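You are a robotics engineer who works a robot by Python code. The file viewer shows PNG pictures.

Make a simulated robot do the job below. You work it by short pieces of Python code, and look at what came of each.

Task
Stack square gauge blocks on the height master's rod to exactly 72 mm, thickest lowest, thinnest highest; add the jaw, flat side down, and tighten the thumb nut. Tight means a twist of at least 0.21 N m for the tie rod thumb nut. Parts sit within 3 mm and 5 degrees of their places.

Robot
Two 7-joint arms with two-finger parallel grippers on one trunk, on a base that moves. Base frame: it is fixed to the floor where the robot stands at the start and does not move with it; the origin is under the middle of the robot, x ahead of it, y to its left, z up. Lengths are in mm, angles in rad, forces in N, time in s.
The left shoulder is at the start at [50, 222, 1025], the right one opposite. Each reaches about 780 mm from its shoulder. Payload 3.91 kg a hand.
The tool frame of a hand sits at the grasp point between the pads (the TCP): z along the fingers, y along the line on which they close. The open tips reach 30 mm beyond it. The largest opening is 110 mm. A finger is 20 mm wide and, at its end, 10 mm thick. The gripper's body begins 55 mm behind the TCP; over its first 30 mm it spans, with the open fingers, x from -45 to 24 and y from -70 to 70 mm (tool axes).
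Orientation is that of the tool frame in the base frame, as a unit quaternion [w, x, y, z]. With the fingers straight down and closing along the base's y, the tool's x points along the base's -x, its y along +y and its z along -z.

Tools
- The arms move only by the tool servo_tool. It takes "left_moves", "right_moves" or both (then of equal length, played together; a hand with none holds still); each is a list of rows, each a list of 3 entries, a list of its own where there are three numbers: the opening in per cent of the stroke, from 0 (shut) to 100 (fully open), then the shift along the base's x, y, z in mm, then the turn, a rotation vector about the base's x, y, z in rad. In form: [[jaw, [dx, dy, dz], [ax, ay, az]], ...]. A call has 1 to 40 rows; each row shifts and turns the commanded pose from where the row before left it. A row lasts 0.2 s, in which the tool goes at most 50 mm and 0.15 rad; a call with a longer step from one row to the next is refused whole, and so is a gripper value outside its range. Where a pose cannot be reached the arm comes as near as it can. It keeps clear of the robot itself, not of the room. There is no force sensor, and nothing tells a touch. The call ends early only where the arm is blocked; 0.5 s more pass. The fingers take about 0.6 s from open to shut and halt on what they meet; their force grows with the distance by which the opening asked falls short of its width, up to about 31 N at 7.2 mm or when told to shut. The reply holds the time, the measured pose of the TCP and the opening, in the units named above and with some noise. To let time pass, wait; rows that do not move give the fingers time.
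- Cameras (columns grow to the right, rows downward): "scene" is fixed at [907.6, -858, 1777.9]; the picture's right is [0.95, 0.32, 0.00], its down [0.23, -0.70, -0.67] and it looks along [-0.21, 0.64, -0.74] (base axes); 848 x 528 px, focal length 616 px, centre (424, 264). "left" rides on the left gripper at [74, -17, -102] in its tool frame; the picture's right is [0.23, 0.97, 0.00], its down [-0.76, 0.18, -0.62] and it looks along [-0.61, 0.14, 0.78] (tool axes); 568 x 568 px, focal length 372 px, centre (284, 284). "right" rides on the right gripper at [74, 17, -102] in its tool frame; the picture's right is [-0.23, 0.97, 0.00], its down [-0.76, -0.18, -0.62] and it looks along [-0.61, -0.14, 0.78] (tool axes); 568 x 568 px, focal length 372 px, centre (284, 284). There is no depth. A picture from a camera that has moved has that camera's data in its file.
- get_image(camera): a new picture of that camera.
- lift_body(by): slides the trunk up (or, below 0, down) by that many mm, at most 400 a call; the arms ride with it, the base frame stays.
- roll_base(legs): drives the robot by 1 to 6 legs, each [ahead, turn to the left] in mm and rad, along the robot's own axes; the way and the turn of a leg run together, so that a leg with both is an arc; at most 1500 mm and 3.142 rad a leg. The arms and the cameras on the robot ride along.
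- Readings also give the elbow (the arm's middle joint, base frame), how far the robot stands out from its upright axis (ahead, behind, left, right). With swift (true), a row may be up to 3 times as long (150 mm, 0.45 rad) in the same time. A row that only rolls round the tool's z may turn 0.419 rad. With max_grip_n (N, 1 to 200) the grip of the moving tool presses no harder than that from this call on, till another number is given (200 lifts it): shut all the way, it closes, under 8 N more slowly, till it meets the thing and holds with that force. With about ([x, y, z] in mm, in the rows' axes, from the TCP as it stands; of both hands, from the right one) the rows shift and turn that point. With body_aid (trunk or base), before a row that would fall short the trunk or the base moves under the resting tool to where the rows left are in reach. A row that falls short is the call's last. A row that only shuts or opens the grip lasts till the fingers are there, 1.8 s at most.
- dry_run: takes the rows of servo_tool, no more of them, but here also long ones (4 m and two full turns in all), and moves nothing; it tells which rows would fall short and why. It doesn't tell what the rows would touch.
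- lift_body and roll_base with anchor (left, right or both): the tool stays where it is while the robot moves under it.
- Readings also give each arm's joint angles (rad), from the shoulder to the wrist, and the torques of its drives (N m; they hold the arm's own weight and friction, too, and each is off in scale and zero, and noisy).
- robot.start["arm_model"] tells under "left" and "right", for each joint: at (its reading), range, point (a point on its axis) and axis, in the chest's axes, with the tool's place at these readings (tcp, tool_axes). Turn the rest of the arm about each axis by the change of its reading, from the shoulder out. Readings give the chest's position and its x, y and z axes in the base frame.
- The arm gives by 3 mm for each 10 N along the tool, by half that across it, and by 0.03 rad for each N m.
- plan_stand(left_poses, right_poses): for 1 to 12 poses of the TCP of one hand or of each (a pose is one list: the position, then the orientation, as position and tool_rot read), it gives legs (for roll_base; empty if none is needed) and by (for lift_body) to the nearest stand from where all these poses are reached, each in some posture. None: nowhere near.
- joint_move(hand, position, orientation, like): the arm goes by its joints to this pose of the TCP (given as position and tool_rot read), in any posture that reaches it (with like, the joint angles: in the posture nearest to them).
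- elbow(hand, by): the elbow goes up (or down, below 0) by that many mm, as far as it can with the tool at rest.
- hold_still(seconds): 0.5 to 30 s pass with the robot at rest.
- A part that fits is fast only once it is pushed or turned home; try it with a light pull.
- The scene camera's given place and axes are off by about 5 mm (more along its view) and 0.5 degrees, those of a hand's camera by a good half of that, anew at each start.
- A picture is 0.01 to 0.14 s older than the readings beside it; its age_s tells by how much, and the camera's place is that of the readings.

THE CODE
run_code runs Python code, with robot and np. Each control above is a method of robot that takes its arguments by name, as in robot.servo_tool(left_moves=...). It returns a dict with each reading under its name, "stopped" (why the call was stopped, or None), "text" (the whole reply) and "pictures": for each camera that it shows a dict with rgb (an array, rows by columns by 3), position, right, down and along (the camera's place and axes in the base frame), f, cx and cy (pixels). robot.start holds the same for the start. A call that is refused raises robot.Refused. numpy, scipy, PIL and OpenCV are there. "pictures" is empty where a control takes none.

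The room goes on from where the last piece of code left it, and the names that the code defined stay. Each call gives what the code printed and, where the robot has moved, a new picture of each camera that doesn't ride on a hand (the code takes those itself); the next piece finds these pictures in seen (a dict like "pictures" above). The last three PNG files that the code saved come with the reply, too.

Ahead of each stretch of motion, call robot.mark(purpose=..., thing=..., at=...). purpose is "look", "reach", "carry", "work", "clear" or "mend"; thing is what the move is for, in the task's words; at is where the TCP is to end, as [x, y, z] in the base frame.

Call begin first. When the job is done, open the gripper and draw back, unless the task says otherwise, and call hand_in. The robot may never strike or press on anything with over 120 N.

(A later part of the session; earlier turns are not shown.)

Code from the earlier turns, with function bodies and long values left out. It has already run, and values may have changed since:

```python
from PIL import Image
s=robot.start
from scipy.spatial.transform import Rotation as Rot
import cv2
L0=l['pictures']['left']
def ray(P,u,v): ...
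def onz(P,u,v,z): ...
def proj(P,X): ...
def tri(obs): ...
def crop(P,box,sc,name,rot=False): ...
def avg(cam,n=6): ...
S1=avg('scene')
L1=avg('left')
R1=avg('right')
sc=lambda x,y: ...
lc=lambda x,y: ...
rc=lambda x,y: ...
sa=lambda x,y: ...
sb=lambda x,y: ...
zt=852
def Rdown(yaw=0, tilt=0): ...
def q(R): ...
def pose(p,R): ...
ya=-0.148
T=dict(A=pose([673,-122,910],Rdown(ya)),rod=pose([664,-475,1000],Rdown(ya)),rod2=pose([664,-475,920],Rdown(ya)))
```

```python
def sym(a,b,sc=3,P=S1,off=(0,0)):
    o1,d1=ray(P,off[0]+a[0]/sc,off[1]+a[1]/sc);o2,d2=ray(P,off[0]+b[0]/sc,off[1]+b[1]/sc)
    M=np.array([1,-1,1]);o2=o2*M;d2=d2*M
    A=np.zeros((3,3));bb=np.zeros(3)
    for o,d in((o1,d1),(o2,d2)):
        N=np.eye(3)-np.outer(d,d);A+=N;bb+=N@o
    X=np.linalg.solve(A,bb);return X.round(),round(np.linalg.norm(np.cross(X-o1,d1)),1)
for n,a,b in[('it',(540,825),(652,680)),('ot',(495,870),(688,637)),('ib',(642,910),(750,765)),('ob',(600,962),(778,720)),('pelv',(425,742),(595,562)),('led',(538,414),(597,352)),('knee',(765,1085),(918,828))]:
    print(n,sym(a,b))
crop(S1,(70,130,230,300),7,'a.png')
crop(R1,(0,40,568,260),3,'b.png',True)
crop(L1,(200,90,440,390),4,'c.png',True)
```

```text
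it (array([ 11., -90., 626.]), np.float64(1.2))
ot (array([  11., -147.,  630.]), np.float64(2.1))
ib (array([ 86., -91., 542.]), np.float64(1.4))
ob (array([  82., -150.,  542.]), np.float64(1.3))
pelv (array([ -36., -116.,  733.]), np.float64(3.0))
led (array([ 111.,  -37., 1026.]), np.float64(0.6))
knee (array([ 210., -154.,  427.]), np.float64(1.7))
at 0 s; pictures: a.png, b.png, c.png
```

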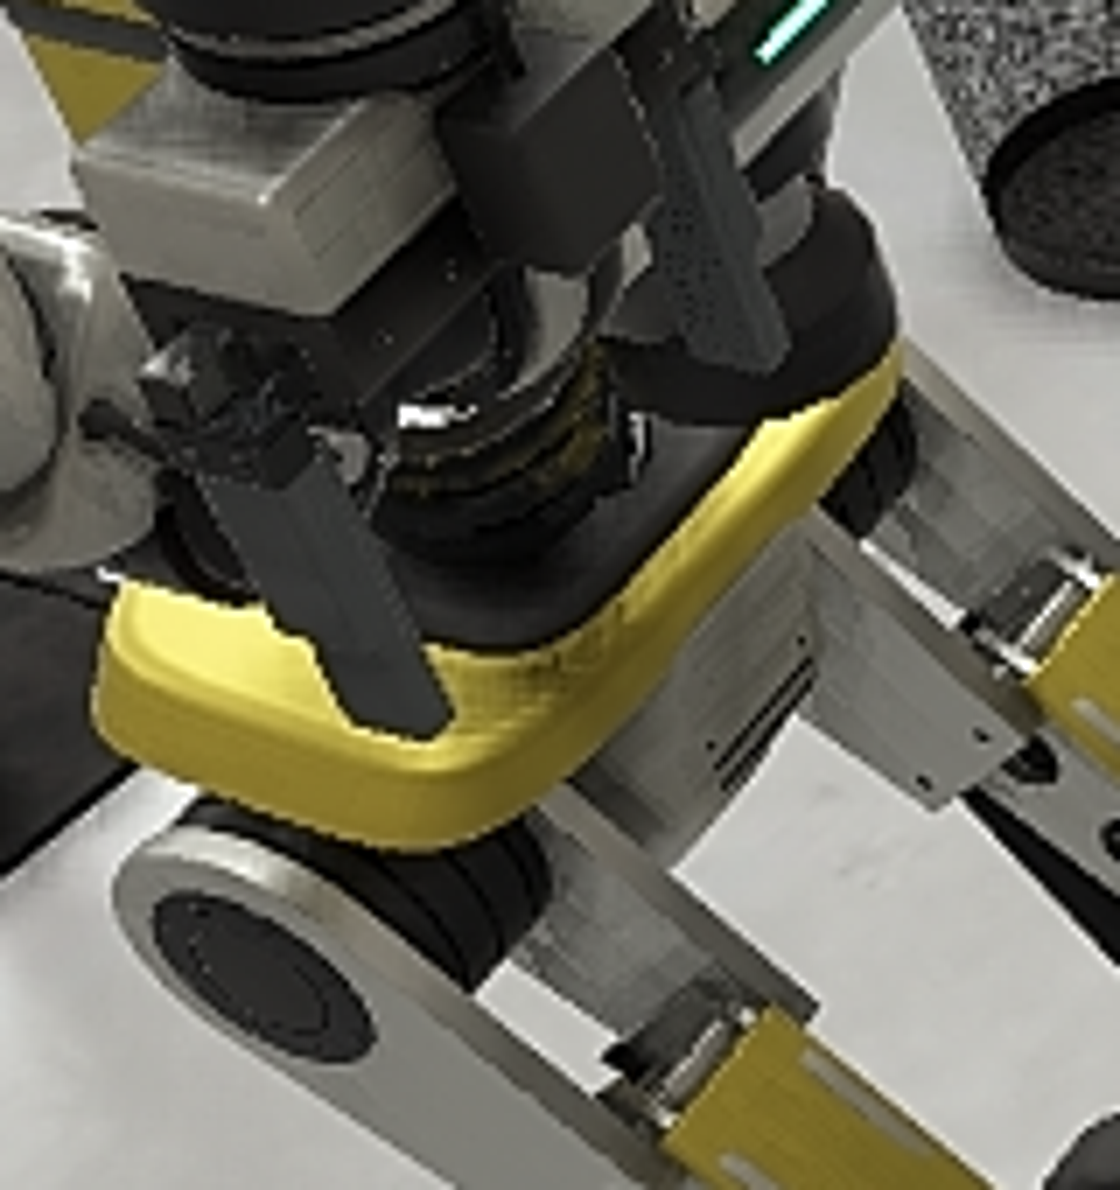

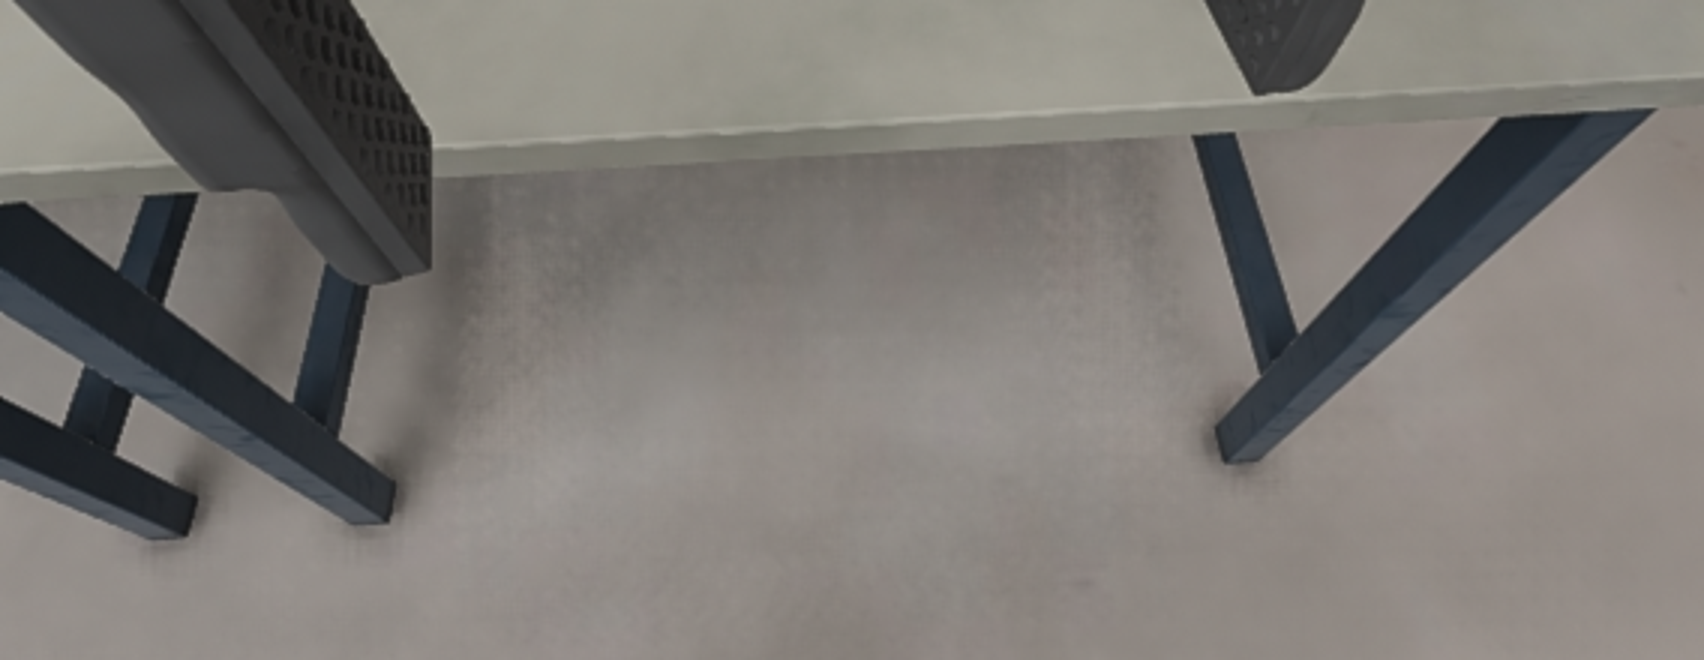

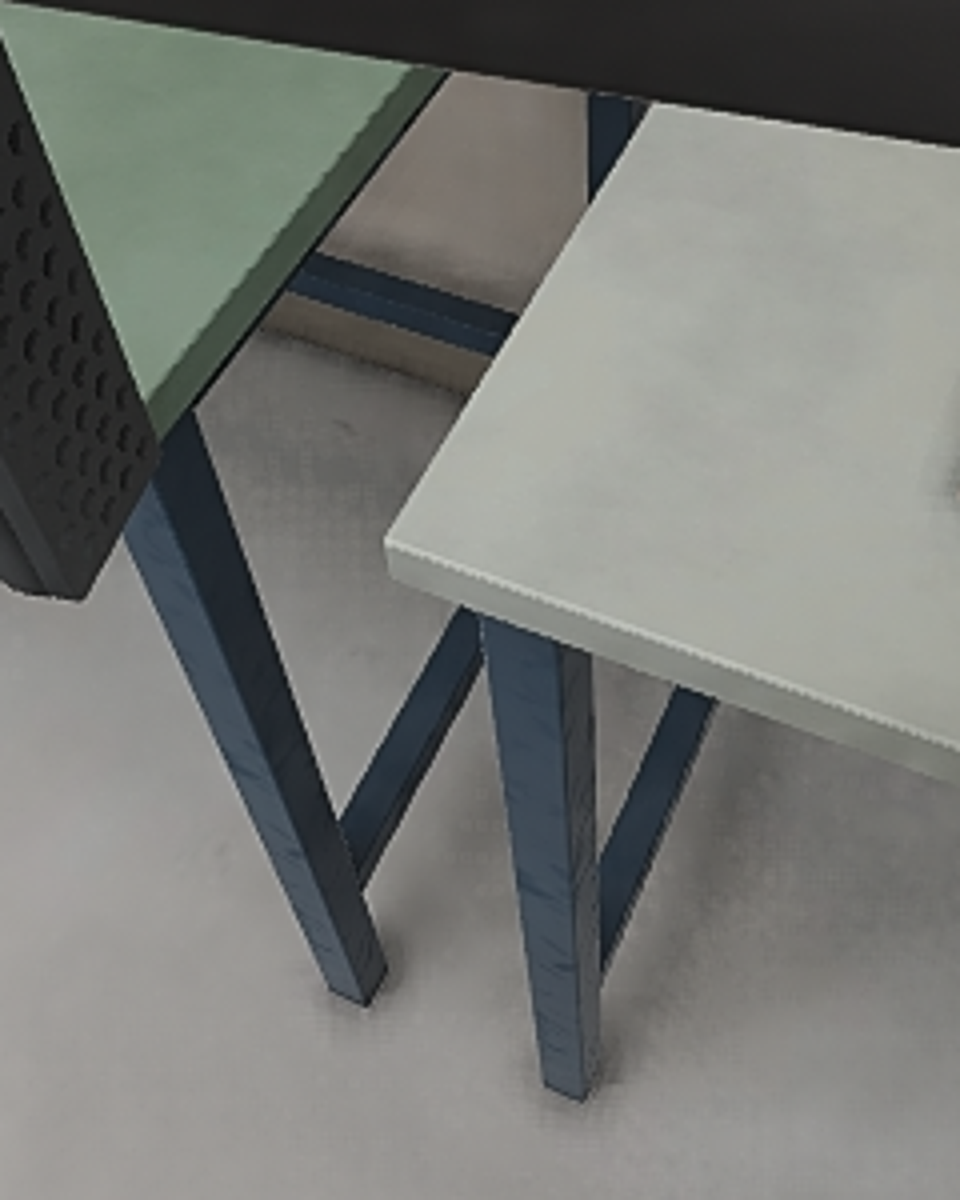

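```python
def standof(o):
    if o.get('legs') is None: return None
    x=y=h=0
    for a,t in o['legs']:
        if abs(t)<1e-6: x+=a*np.cos(h);y+=a*np.sin(h)
        else:
            x+=a/t*(np.sin(h+t)-np.sin(h));y+=-a/t*(np.cos(h+t)-np.cos(h))
        h+=t
    return round(x),round(y),round(h,2),o['by']
for pp in([1150,-200,900],[1200,-200,900],[1300,-200,900],[1400,-200,1100],[-1300,-200,900],[0,-1600,900]):
    try:
        o=robot.plan_stand(right_poses=[pose(pp,Rdown(ya,0))]);print(pp,standof(o))
    except Exception as e: print(pp,e)
for h in('right','left'):
  for t in(0,.3,.6):
    ps=list(T.values())+[pose([1087,-172,880],Rdown(ya,t)),pose([1012,-379,880],Rdown(ya,t))]
    o=robot.plan_stand(**{h+'_poses':ps});print(h,t,standof(o))
nv=np.array([np.cos(ya),np.sin(ya),0]);tv=np.array([-np.sin(ya),np.cos(ya),0])
for n,X in dict(legL=onz(R1,1005-568,88,0),legR=onz(R1,728-568,107,0)).items(): print(n,X.round(),X@nv,X@tv)
```

```text
[1150, -200, 900] None
[1200, -200, 900] None
[1300, -200, 900] None
[1400, -200, 1100] None
[-1300, -200, 900] (-900, -76, 0.0, 100.0)
[0, -1600, 900] (0, -975, 0.0, 0.0)
right 0 (375, -225, 1.05, -100.0)
right 0.3 (375, -225, 1.05, -100.0)
right 0.6 (375, -150, 0.52, -100.0)
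left 0 (375, -300, -1.05, -100.0)
left 0.3 (375, -300, -1.05, -100.0)
left 0.6 (375, -300, -0.52, -100.0)
legL [591.  84.   0.] 572.1975262127652 170.18850609330332
legR [ 447. -784.    0.] 557.2919411259106 -709.6663776823233
at 0 s; pictures: scene
```

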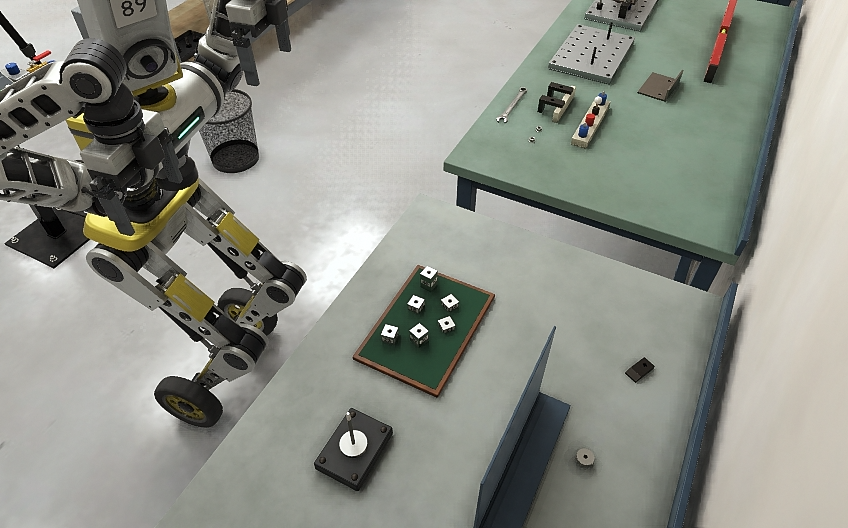

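```python
import time
t0=time.time()
for z in(1000,1200,1300):
  for x in(850,900,950,1000,1050):
    o=robot.plan_stand(left_poses=[pose([x,-300,z],Rdown(ya,0))]);print(z,x,standof(o))
print(time.time()-t0)
for n,(u,v) in dict(knee=(706/3,1083/3),hip=(313/3,795/3),wheel=(556/3,1220/3)).items():
    o,d=ray(S1,u,v); print(n,(o+d*(-165-o[1])/d[1]).round())
```

```text
1000 850 (300, -300, -0.52, 0.0)
1000 900 (300, -375, -0.52, 100.0)
1000 950 (300, -225, -1.05, 100.0)
1000 1000 (375, -300, -1.05, -100.0)
1000 1050 (375, -300, -1.05, -100.0)
1200 850 (300, -300, -0.52, 200.0)
1200 900 (300, -150, -1.05, 200.0)
1200 950 (300, -225, -1.05, 200.0)
1200 1000 (300, -225, -1.57, 200.0)
1200 1050 (300, -225, -1.57, 200.0)
1300 850 (300, -225, -1.05, 200.0)
1300 900 (300, -225, -1.05, 200.0)
1300 950 (300, -225, -1.57, 200.0)
1300 1000 (300, -225, -1.57, 200.0)
1300 1050 None
3.831116199493408
knee [ 158. -165.  419.]
hip [-124. -165.  694.]
wheel [-123. -165.   23.]
at 0 s; pictures: scene
```

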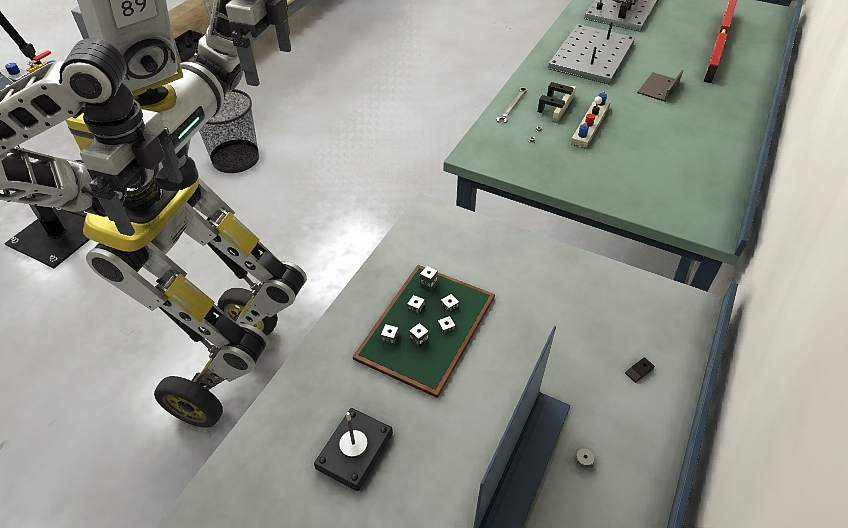

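```python
from scipy.optimize import least_squares
AM=robot.start['arm_model']
def fk(h,qq):
    m=AM[h];R=np.eye(3);p=np.zeros(3);pts=[]
    for i in range(7):
        a=np.array(m['axis'][i]);a=a/np.linalg.norm(a);c=np.array(m['point'][i])
        pts.append(R@c+p)
        Ri=Rot.from_rotvec(a*(qq[i]-m['at'][i])).as_matrix()
        p=p+R@(c-Ri@c);R=R@Ri
    return R@np.array(m['tcp'])+p,R@np.array(m['tool_axes']).T,np.array(pts)
def ik(h,P,Rt,stand,q0):
    x,y,hd,by=stand;Rb=Rot.from_euler('z',hd).as_matrix();c=np.array([x,y,1025+by])
    Pl=Rb.T@(np.array(P)-c);Rl=Rb.T@Rt.as_matrix();rg=np.array(AM[h]['range']);mid=rg.mean(1);hw=(rg[:,1]-rg[:,0])/2
    def f(qq):
        p,R,_=fk(h,qq);return np.r_[p-Pl,200*Rot.from_matrix(R@Rl.T).as_rotvec(),1.0*((qq-mid)/hw)**3]
    o=least_squares(f,np.clip(q0,rg[:,0]+1e-3,rg[:,1]-1e-3),bounds=(rg[:,0],rg[:,1]))
    p,R,pts=fk(h,o.x);return o.x,np.linalg.norm(o.fun[:6]),pts@Rb.T+c
def yaw_of(c,z):
    X=np.array([onz(*a,z) for a in c]);an=[];L=[]
    for i in range(4):
        d=X[(i+1)%4]-X[i];an.append(np.arctan2(d[1],d[0]));L.append(np.linalg.norm(d))
    return round(np.degrees(np.angle(np.mean(np.exp(4j*np.array(an))))/4),1),np.round(L,1)
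print('A',yaw_of([sc(688,132),sc(812,187),sc(728,287),sc(598,222)],906))
print('B',yaw_of([sc(522,476),sc(660,530),sc(582,643),sc(443,585)],884))
print('C',yaw_of([sc(972,463),sc(1072,560),sc(945,636),sc(847,537)],880))
print('D',yaw_of([sc(953,732),sc(1026,843),sc(882,903),sc(812,790)],877))
print('E',yaw_of([sc(186,827),sc(341,868),sc(286,998),sc(130,957)],887))
print('F',yaw_of([sc(594,815),sc(703,912),sc(582,1003),sc(469,906)],892))
pc=lambda x,y:(S1,310+x/12,400+y/12)
print('plate',yaw_of([pc(513,172),pc(885,352),pc(535,922),pc(152,720)],873))
jc=lambda x,y:(S1,615+x/20,345+y/20)
print('jaw',yaw_of([jc(590,240),jc(800,428),jc(530,625),jc(325,450)],862))
st1=(200,-150,-0.79,150);st2=(360,-312,-0.79,150)
q0=np.array(AM['left']['at'])
for st,L in((st1,[('start',[437,-396,1237],-45),('view',[640,-150,1030],-10),('A',[673,-122,915],-10),('A2',[673,-122,1020],-10),('D',[734,-205,895],-45),('rod',[664,-475,1030],-9),('rod',[664,-475,1030],-99),('rodlo',[664,-475,930],-9)]),
            (st2,[('jaw',[1087,-172,885],55),('jaw',[1087,-172,885],-125),('jawhi',[1000,-172,1100],55),('nut',[1012,-379,885],-9),('nuthi',[1012,-379,1100],-9),('rod',[664,-475,1020],-9),('rod',[664,-475,980],-99)])):
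    print(st,np.array(st[:2])@nv[:2],np.array(st[:2])@tv[:2])
    for n,P,yw in L:
        qq,e,pts=ik('left',P,Rdown(np.radians(yw)),st,q0);q0=qq
        print(n,yw,qq.round(2),round(e,1),pts[3].round())
```

```text
A (np.float64(-15.1), array([22.8, 24.8, 24.4, 23.8]))
B (np.float64(-9.5), array([24.2, 25.3, 24.4, 24.8]))
C (np.float64(-34.6), array([24.6, 25.1, 24.5, 24.9]))
D (np.float64(44.9), array([23.5, 24.7, 23.5, 24.4]))
E (np.float64(0.9), array([24.6, 24.8, 24.4, 24.9]))
F (np.float64(-28.8), array([24. , 24.1, 24.2, 24.8]))
plate (np.float64(-9.0), array([58. , 88. , 57.7, 87.6]))
jaw (np.float64(-35.3), array([23.8, 34.6, 22.4, 35.7]))
(200, -150, -0.79, 150) 219.93263920603684 -118.86813791705171
start -45 [ 2.27  0.23 -1.56  1.55  2.26 -1.74  1.39] 0.0 [ 585. -156. 1365.]
view -10 [ 1.64  1.44 -1.46  2.29  1.69 -1.7   1.47] 0.0 [ 641.  136. 1181.]
A -10 [ 0.81  1.52 -1.05  2.19  1.4  -1.39  1.3 ] 0.0 [ 625.  158. 1159.]
A2 -10 [ 1.26  1.54 -1.12  2.22  1.65 -1.69  1.29] 0.0 [ 623.  160. 1175.]
D -45 [ 1.24  1.19 -1.47  1.81  1.41 -1.41  0.63] 0.0 [ 671.   72. 1135.]
rod -9 [ 1.72  0.29 -1.69  1.07  1.73 -1.57  1.41] 0.0 [ 643. -187. 1216.]
rod -99 [ 1.72  0.29 -1.68  1.07  1.73 -1.58 -0.16] 0.0 [ 643. -187. 1215.]
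rodlo -9 [ 1.49  0.29 -1.62  1.07  1.54 -1.47  1.41] 0.0 [ 644. -189. 1150.]
(360, -312, -0.79, 150) 402.0720828667831 -255.50350326202323
jaw 55 [ 1.09  1.24 -1.24  0.91  1.53 -1.39  1.4 ] 0.0 [ 822.  -71. 1129.]
jaw -125 [ 1.1   1.24 -1.24  0.91  1.53 -1.39 -1.75] 0.0 [ 822.  -71. 1129.]
jawhi 55 [ 1.74  1.52 -1.37  1.47  1.54 -1.95  1.69] 0.0 [ 788.   -7. 1185.]
nut -9 [ 1.28  0.98 -1.45  1.2   1.46 -1.4   0.85] 0.0 [ 844. -150. 1126.]
nuthi -9 [ 1.94  0.96 -1.78  1.18  1.73 -1.74  0.84] 0.0 [ 842. -152. 1238.]
rod -9 [ 1.87  0.64 -1.76  2.18  1.77 -1.43  2.13] 0.0 [ 837. -247. 1245.]
rod -99 [ 1.73  0.64 -1.76  2.19  1.62 -1.42  0.59] 0.0 [ 843. -252. 1211.]
at 0 s; pictures: none, as the robot has not moved
```

```python
def show(o):
    print(o['text'])
robot.mark(purpose='reach',thing='gauge blocks',at=[437,-396,1237])
o=robot.lift_body(by=150,anchor='left');print(o['stopped'],o['left_position'],o['chest position'])
o=robot.roll_base(legs=[[97,-0.79],[160,0]]);show(o)
L2=avg('left');Image.fromarray(L2['rgb']).rotate(180).resize((1136,1136),Image.BICUBIC).save('a.png')
```

```text
None [342.1, -3.6, 1235.3] [1.3, 0.4, 1176.3]
clock: 6.6
left_position: [439.3, -395.0, 1236.2]
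left_tool_rot: [0.0, 0.384, 0.923, 0.0]
left_width: 110.0
left_joint angles: [2.613, 0.157, -1.988, 1.55, 2.599, -1.508, 1.122]
left_joint torques: [9.14, 3.42, 3.06, -4.01, 0.12, 0.02, 0.04]
left_elbow: [525.8, -116.1, 1426.9]
right_position: [181.3, -614.5, 1341.3]
right_tool_rot: [-0.001, 0.383, 0.924, 0.0]
right_width: 110.1
right_joint angles: [-0.035, 2.363, 0.593, 1.48, -0.728, 2.011, -2.766]
right_joint torques: [6.55, 8.61, 3.99, -3.03, 0.02, -0.02, -0.02]
right_elbow: [-48.8, -501.2, 1395.9]
trunk travel left (down, up): [-417.0, 65.0]
robot x, y, heading: [204.5, -149.6, -0.787]
stands out: [387.0, 293.0, 315.0, 495.0]
chest position: [200.9, -150.0, 1175.5]
chest axes: [[0.7063, -0.7079, -0.0006], [0.7079, 0.7063, 0.0], [0.0004, -0.0004, 1.0]]
at 7 s; pictures: scene, a.png
```

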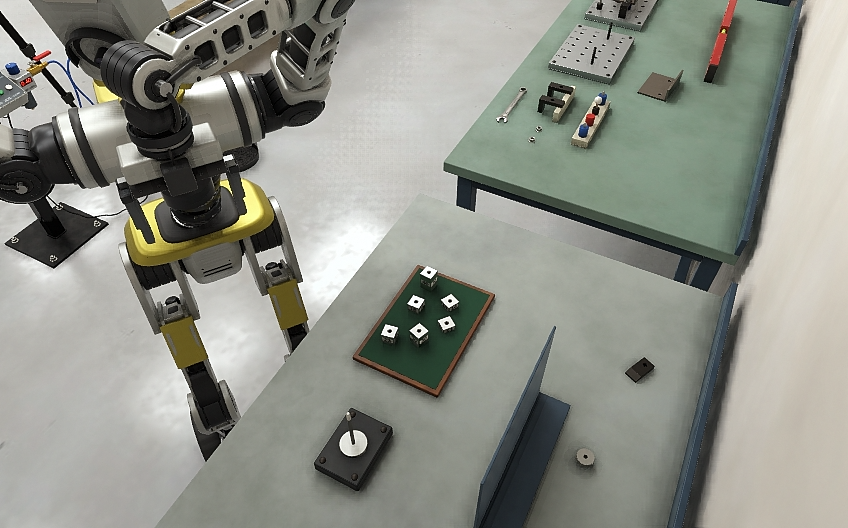

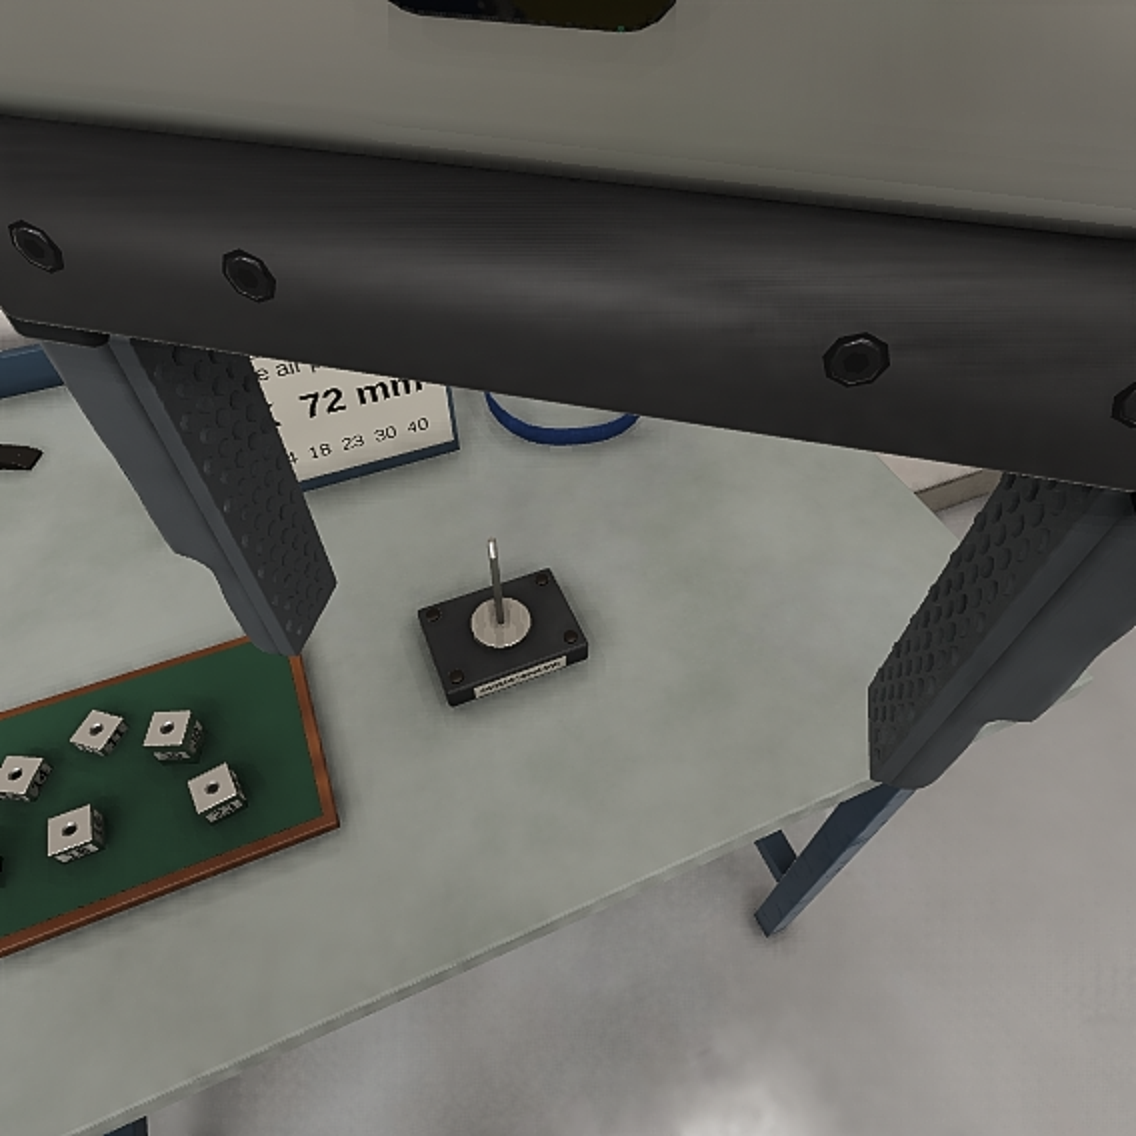

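```python
from scipy.spatial.transform import Slerp
from scipy.interpolate import PchipInterpolator
def Rq(w): return Rot.from_quat([w[1],w[2],w[3],w[0]])
ps=[robot.get_image(camera='left')['pictures']['left'] for i in range(20)]
print('cam noise',np.std([p['position'] for p in ps],0),np.std([p['along'] for p in ps],0))
CM=dict(p=np.array(o['left_position']),R=Rq(o['left_tool_rot']),g=100.)
CM['p']=np.array([439.3,-395.0,1236.2]);CM['R']=Rdown(-0.787)
def path(wps,start=None,v=42,w=0.13,ease=True,nmin=1):
    # wps: (pos,Rot,grip) ; smooth path from the commanded pose
    st=start or CM
    P=np.array([st['p']]+[np.array(a[0],float) for a in wps]);Rs=Rot.concatenate([st['R']]+[a[1] for a in wps]);G=np.array([st['g']]+[a[2] for a in wps],float)
    d=[max(np.linalg.norm(P[i+1]-P[i])/v,(Rs[i+1]*Rs[i].inv()).magnitude()/w,1e-3) for i in range(len(wps))]
    s=np.r_[0,np.cumsum(d)];fp=PchipInterpolator(s,P);fr=Slerp(s,Rs)
    n=max(nmin,int(np.ceil(s[-1]))+(1 if ease and s[-1]>1.5 else 0))
    while True:
        wt=np.ones(n)
        if ease and n>=3: wt[0]=.55;wt[-1]=.45
        u=np.clip(np.r_[0,np.cumsum(wt)]/wt.sum()*s[-1],0,s[-1])
        X=fp(u);RR=fr(u);g=np.interp(u,s,G)
        rows=[[float(g[i+1]),(X[i+1]-X[i]).tolist(),(RR[i+1]*RR[i].inv()).as_rotvec().tolist()] for i in range(n)]
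        if all(np.linalg.norm(r[1])<49.5 and np.linalg.norm(r[2])<0.148 for r in rows): return rows
        n+=1
LOG=[]
def run(rows,**kw):
    o=robot.servo_tool(left_moves=rows,**kw)
    for r in rows:
        CM['p']=CM['p']+np.array(r[1]);CM['R']=Rot.from_rotvec(r[2])*CM['R'];CM['g']=r[0]
    LOG.append(o)
    e=np.array(o['left_position'])-CM['p'];er=(Rq(o['left_tool_rot'])*CM['R'].inv()).as_rotvec()
    print('t',o['clock'],'stop',o['stopped'],'pos',o['left_position'],'err',e.round(1),er.round(3),'w',o['left_width'],'q',o['left_joint angles'],'elb',o['left_elbow'],'tq',o['left_joint torques'])
    return o
def go(wps,v=42,w=0.13,nmin=1,**kw): return run(path(wps,v=v,w=w,nmin=nmin),**kw)
def dry(wps): 
    o=robot.dry_run(left_moves=path(wps));print(o['text'])
D=np.radians
W1=([580,-220,1165],Rdown(D(-25),0.3),100)
dry([W1,([640,-125,985],Rdown(D(-15)),45),([673,-122,960],Rdown(D(-15)),45),([673,-122,918],Rdown(D(-15)),45)])
robot.mark(purpose='reach',thing='40 mm gauge block',at=[673,-122,918])
o=go([W1]);print(o['pictures'].keys())
L3=avg('left',10);Image.fromarray(L3['rgb']).rotate(180).resize((1136,1136),Image.BICUBIC).save('a.png')
```

```text
cam noise [1.13686838e-13 1.13686838e-13 2.27373675e-13] [1.11022302e-16 5.55111512e-17 2.22044605e-16]
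every row is in reach
t 8.4 stop None pos [577.6, -219.2, 1164.5] err [-2.4  0.8 -0.5] [ 0.002 -0.001  0.003] w 110.0 q [2.623, 0.991, -1.991, 2.302, 1.997, -1.592, 1.543] elb [632.9, 74.3, 1326.9] tq [6.95, -4.05, 3.84, -3.26, -0.11, -0.02, 0.01]
dict_keys([])
at 8 s; pictures: scene, a.png
```

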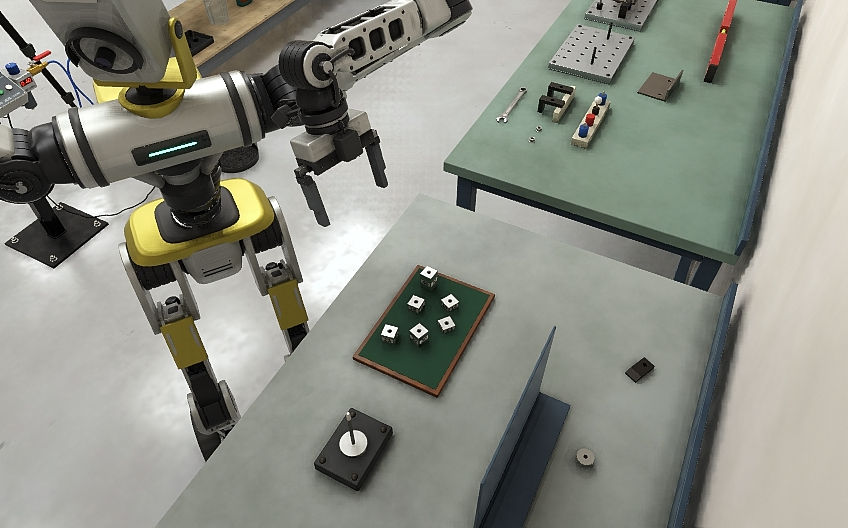

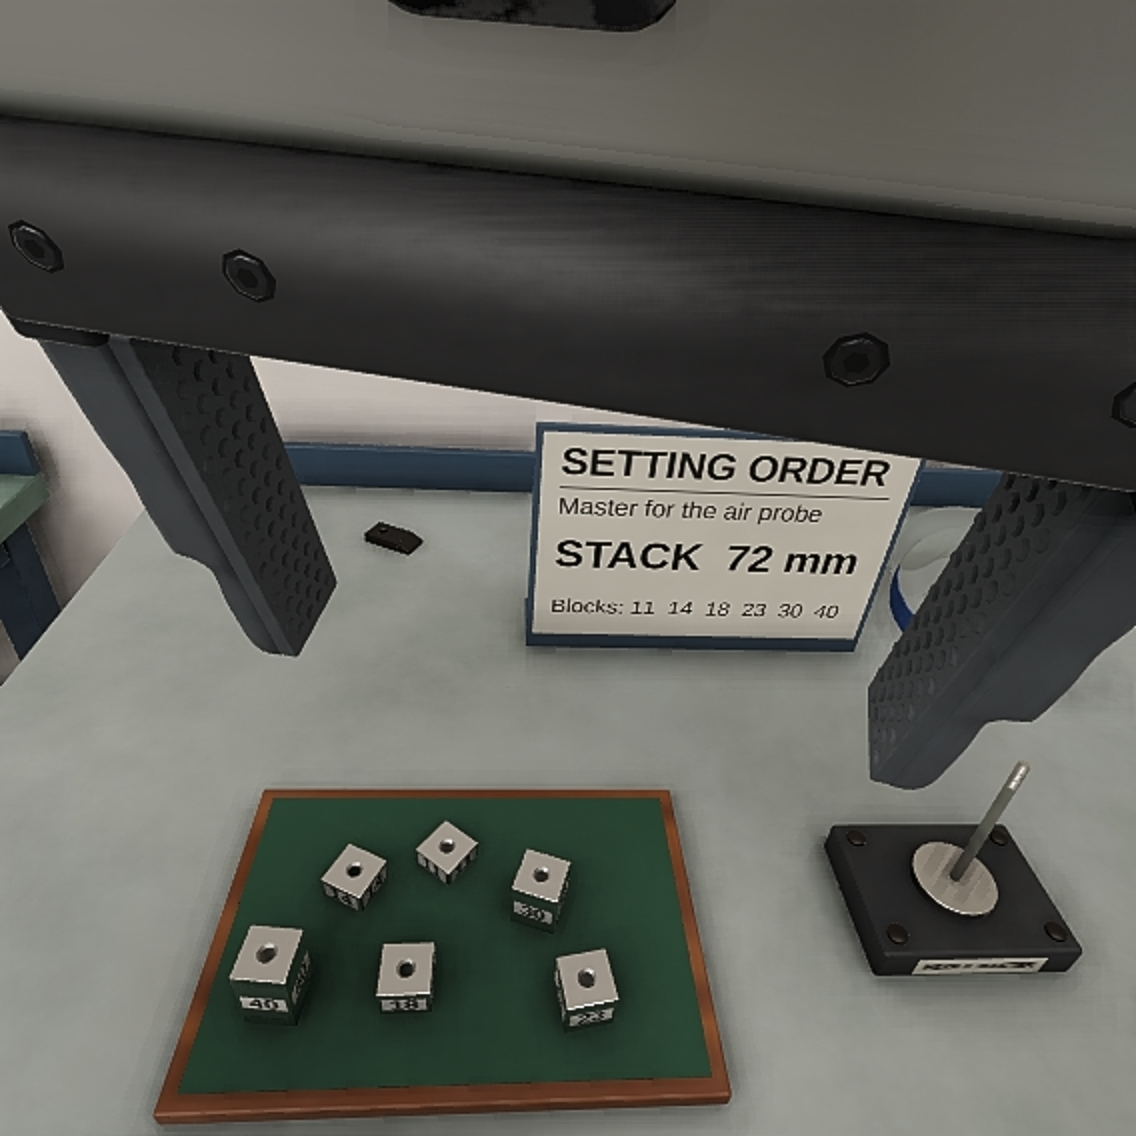

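```python
def camR(P): return np.array([P['right'],P['down'],P['along']]).T
for P,pp,rr in((L0,s['left_position'],s['left_tool_rot']),(L2,[439.3,-395.0,1236.2],[0,.384,.923,0]),(L3,o['left_position'],o['left_tool_rot'])):
    R=Rq(rr);print(R.inv().apply(P['position']-np.array(pp)).round(2),(R.inv().as_matrix()@camR(P)).T.round(4).tolist())
print(L0['position'],L1['position'])
W2=([645,-122,985],Rdown(D(-15)),42)
o=go([W2])
L4=avg('left',10);Image.fromarray(L4['rgb']).rotate(180).resize((1136,1136),Image.BICUBIC).save('a.png')
R=Rq(o['left_tool_rot']);print(R.inv().apply(L4['position']-np.array(o['left_position'])).round(2),(R.inv().as_matrix()@camR(L4)).T.round(4).tolist())
```

```text
[  73.4  -17.6 -101.3] [[0.227, 0.9739, -0.0004], [-0.7612, 0.1772, -0.6238], [-0.6075, 0.1419, 0.7816]]
[  73.7   -17.55 -101.5 ] [[0.2292, 0.9733, -0.0004], [-0.7611, 0.1789, -0.6234], [-0.6068, 0.1432, 0.7818]]
[  71.6   -16.46 -102.84] [[0.2266, 0.974, 0.0012], [-0.7626, 0.1782, -0.6218], [-0.6058, 0.14, 0.7831]]
[ 267.7  -22.6 1338.6] [ 267.7  -22.6 1338.6]
t 10.4 stop None pos [644.2, -121.3, 985.0] err [-0.8  0.7  0. ] [-0.002  0.     0.001] w 45.9 q [2.271, 1.564, -2.274, 2.334, 1.573, -1.564, 1.292] elb [619.8, 165.9, 1176.5] tq [5.63, -5.25, 5.18, 0.44, 0.11, -0.03, 0.1]
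[  73.17  -17.57 -102.68] [[0.2238, 0.9745, -0.0012], [-0.7618, 0.1741, -0.6239], [-0.6079, 0.1406, 0.7815]]
at 10 s; pictures: scene, a.png
```

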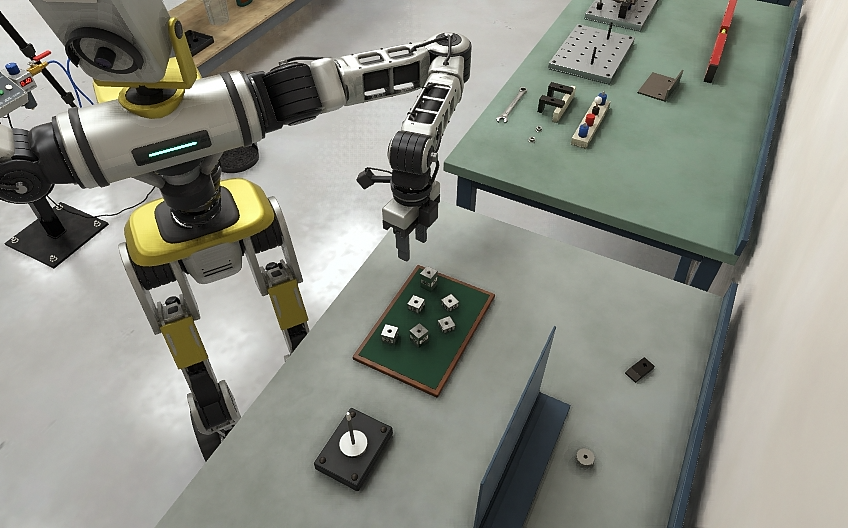

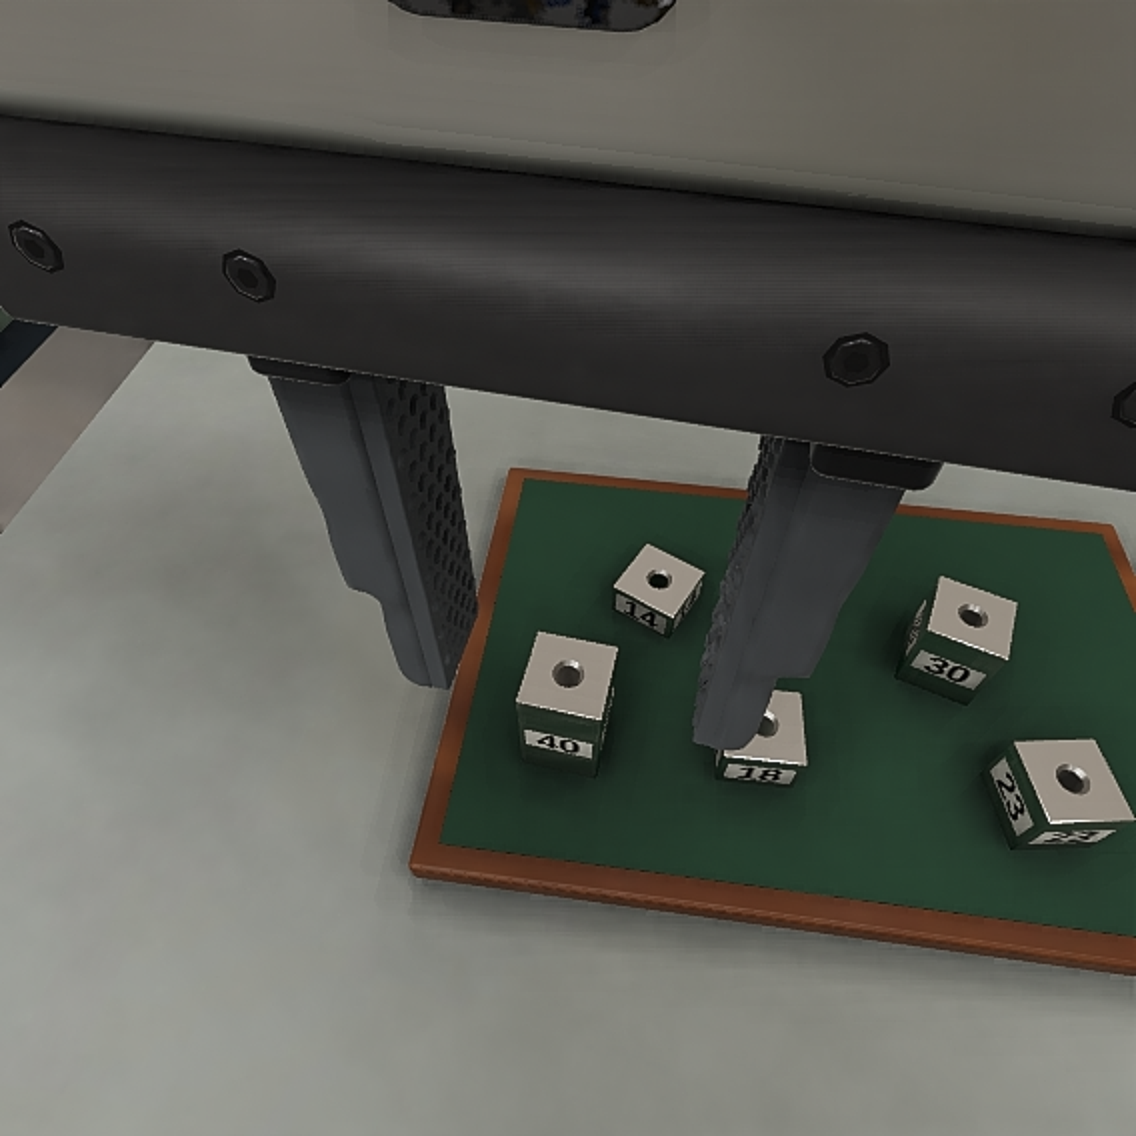

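```python
from scipy.ndimage import map_coordinates, gaussian_filter
def gray(P): return P['rgb'].astype(float).mean(2)
def samp(G,pts): return map_coordinates(G,[pts[...,1]-.5,pts[...,0]-.5],order=1,mode='nearest')
def edge(G,a,b,rng=3,sign=-1,lo=.15,hi=.85,n=15):
    # normal points to the right of a->b in pixel coords; sign -1: bright to dark along the normal
    a=np.array(a,float);b=np.array(b,float);t=(b-a)/np.linalg.norm(b-a);nn=np.array([t[1],-t[0]])
    ss=np.arange(-rng,rng+.01,.1);out=[]
    for u in np.linspace(lo,hi,n):
        c=a+u*(b-a);pr=np.mean([samp(G,c+k*t+ss[:,None]*nn) for k in(-.5,0,.5)],0)
        g=np.gradient(gaussian_filter(pr,4))*sign if sign else np.abs(np.gradient(gaussian_filter(pr,4)))
        i=np.argmax(g);m=(g>0.5*g[i])&(np.abs(ss-ss[i])<1.5)
        out.append(c+nn*(ss[m]*g[m]).sum()/max(g[m].sum(),1e-9))
    return np.array(out)
def fitline(p):
    for k in range(3):
        c=p.mean(0);d=np.linalg.svd(p-c)[2][0];e=np.abs((p-c)@np.array([d[1],-d[0]]))
        if k<2: p=p[e<=max(.3,np.percentile(e,80))]
    return np.cross(np.r_[c,1],np.r_[c+d,1])
def quad(P,c,rng=3,it=2,sign=-1):
    G=gray(P);c=np.array(c,float)
    for k in range(it):
        ar=sum(c[i][0]*c[(i+1)%4][1]-c[i][1]*c[(i+1)%4][0] for i in range(4))
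        Ls=[fitline(edge(G,c[i],c[(i+1)%4],rng if k==0 else 1.5,sign*(1 if ar>0 else -1))) for i in range(4)]
        c=np.array([(lambda x:x[:2]/x[2])(np.cross(Ls[i-1],Ls[i])) for i in range(4)])
    return c
def qcen(c):
    h=np.c_[c,np.ones(4)];x=np.cross(np.cross(h[0],h[2]),np.cross(h[1],h[3]));return x[:2]/x[2]
def sq(b,a=24.1):
    x,y,z,yw=b;return np.array([x,y,z])+Rot.from_euler('z',yw).apply(np.array([[1,1,0],[-1,1,0],[-1,-1,0],[1,-1,0]])*a/2)
B0=dict(A=[672.9,-122.2,906,D(-15)],B=[666.5,-180.5,884,D(-9.5)],C=[725.2,-156.3,880,D(-34.6)],D=[734,-204.8,877,D(45)],E=[645.5,-264,889,D(1)],F=[696,-250,896,D(-29)])
rp=lambda x,y:np.array([568-x/2,568-y/2])
init={'L1':dict(A=lc(724,624)[1:],B=lc(446,472)[1:],C=lc(581,700)[1:],D=lc(346,682)[1:]),
'L2':dict(B=rp(69,829),D=rp(96,730),E=rp(212,787),F=rp(167,728)),
'L3':dict(A=rp(267,953),B=rp(406,968),C=rp(354,870),D=rp(447,846),E=rp(586,977),F=rp(541,874)),
'L4':dict(A=rp(567,674),C=rp(659,579),E=rp(1073,779),F=rp(973,615)),
'S1':dict(A=sc(707,208)[1:],B=sc(551,559)[1:],C=sc(959,551)[1:],D=sc(920,817)[1:],E=sc(236,913)[1:],F=sc(588,909)[1:])}
VW=dict(L1=L1,L2=L2,L3=L3,L4=L4,S1=S1)
OB={}
def draw(P,polys,box,scl,name,rot=True,pts=()):
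    im=np.array(Image.fromarray(P['rgb']).crop(box).resize(((box[2]-box[0])*scl,(box[3]-box[1])*scl),Image.BICUBIC))
    for c in polys:
        cv2.polylines(im,[np.round(((np.array(c)-box[:2])*scl-.5)*16).astype(np.int32)],True,(255,0,0),1,cv2.LINE_AA,4)
    for c in pts:
        cv2.circle(im,tuple(np.round(((np.array(c)-box[:2])*scl-.5)*16).astype(int).tolist()),40,(0,255,255),1,cv2.LINE_AA,4)
    im=Image.fromarray(im);(im.rotate(180) if rot else im).save(name)
for v,d in init.items():
    for k,c in d.items():
        c0=proj(VW[v],sq(B0[k]));print(v,k,(np.array(c)-qcen(c0)).round(1),end=' ');c0=c0+np.array(c)-qcen(c0)
        OB[v,k]=quad(VW[v],c0,2);print((qcen(OB[v,k])-c).round(1))
draw(L3,[OB[k] for k in OB if k[0]=='L3'],(240,40,470,170),6,'a.png')
draw(L4,[OB[k] for k in OB if k[0]=='L4'],(0,130,330,310),4,'b.png')
```

```text
L1 A [0.1 0.3] [-0.  -0.1]
L1 B [0.1 0.2] [0.1 0.1]
L1 C [-0.   0.3] [0.4 0.1]
L1 D [0.1 0.3] [ 0.3 -0.2]
L2 B [0.2 2.8] [-0.3 -0.3]
L2 D [-0.   1.7] [-0.4  0.4]
L2 E [1.2 1.2] [-0.  -0.5]
L2 F [-0.1  2. ] [-0.2 -0.2]
L3 A [1.  1.1] [-0.1 -0.3]
L3 B [0.7 1.5] [-0.2 -0.3]
L3 C [1.1 1. ] [-0.2 -0. ]
L3 D [0.5 0.6] [-0.1  0. ]
L3 E [3.  0.3] [-0.6 -0.8]
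L3 F [0.9 1. ] [-0.3 -0.6]
L4 A [-0.9  4.8] [-0.6  0. ]
L4 C [-0.6  3.9] [-0.1 -0.1]
L4 E [3.7 3.4] [ 0.  -0.3]
L4 F [0.  3.6] [ 0.1 -0.7]
S1 A [-0.2  0. ] [-0.  -0.1]
S1 B [-0.1 -0. ] [0.1 0.1]
S1 C [-0.  -0.2] [ 0. -0.]
S1 D [-0.1  0. ] [-0.  -0.2]
S1 E [ 0.1 -0.7] [-0.1  0. ]
S1 F [0.  0.1] [-0.  0.]
at 10 s; pictures: a.png, b.png
```

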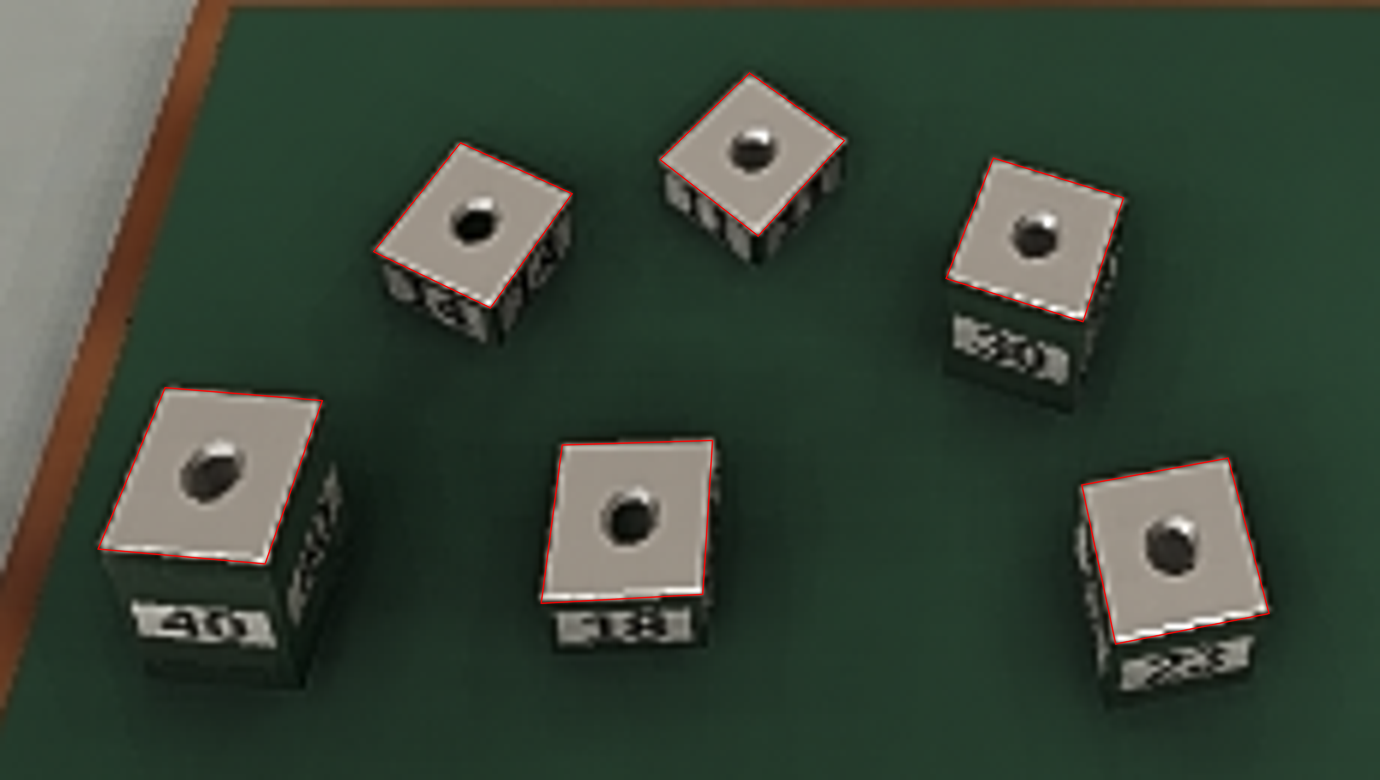

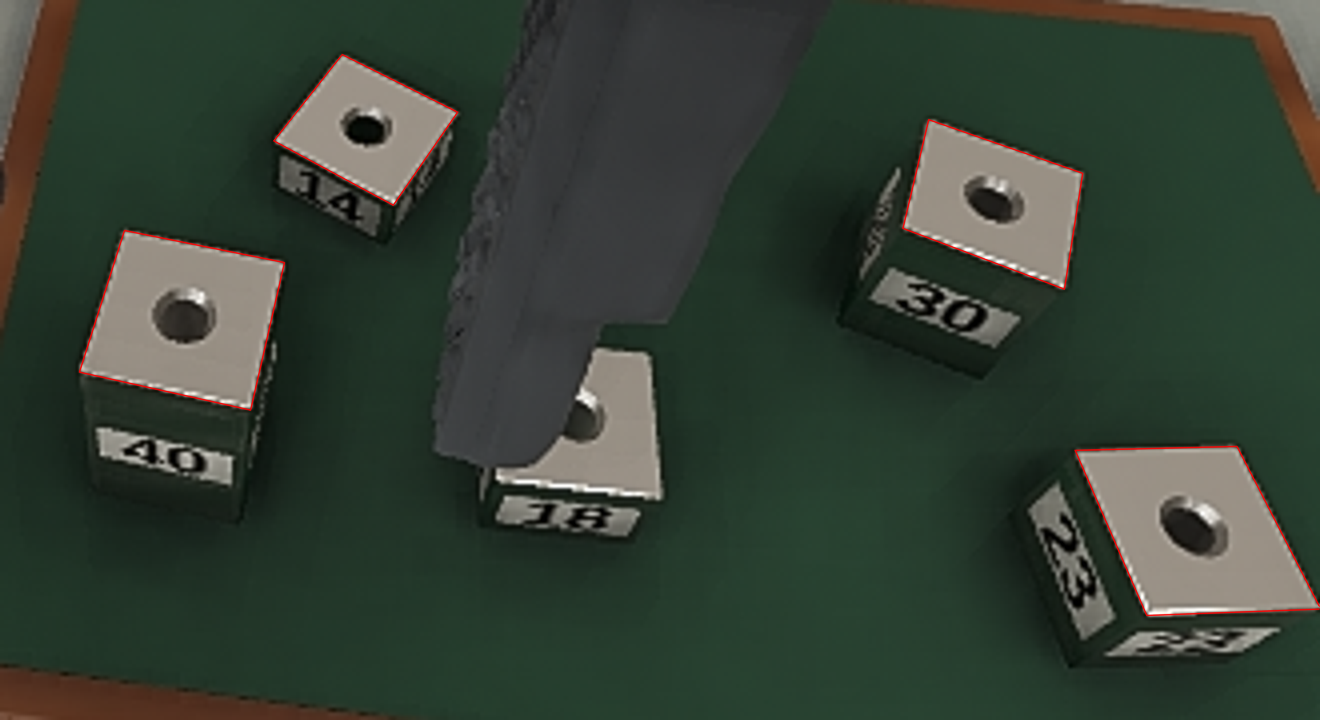

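```python
def tile(items,name,scl):
    ims=[]
    for P,c,h in items:
        b=(int(c[0])-h,int(c[1])-h,int(c[0])+h,int(c[1])+h);print(b)
        ims.append(np.array(Image.fromarray(P['rgb']).crop(b).resize((2*h*scl,2*h*scl),Image.BICUBIC)))
    Image.fromarray(np.hstack(ims)).save(name)
tile([(L3,rp(315,620),30),(L3,rp(870,730),30)],'a.png',12)
tile([(L4,rp(460,650),30),(L4,rp(700,710),30)],'b.png',12)
tile([(L2,rp(500,610),55),(L3,rp(975,850),55)],'c.png',8)
```

```text
(380, 228, 440, 288)
(103, 173, 163, 233)
(308, 213, 368, 273)
(188, 183, 248, 243)
(263, 208, 373, 318)
(25, 88, 135, 198)
at 10 s; pictures: a.png, b.png, c.png
```

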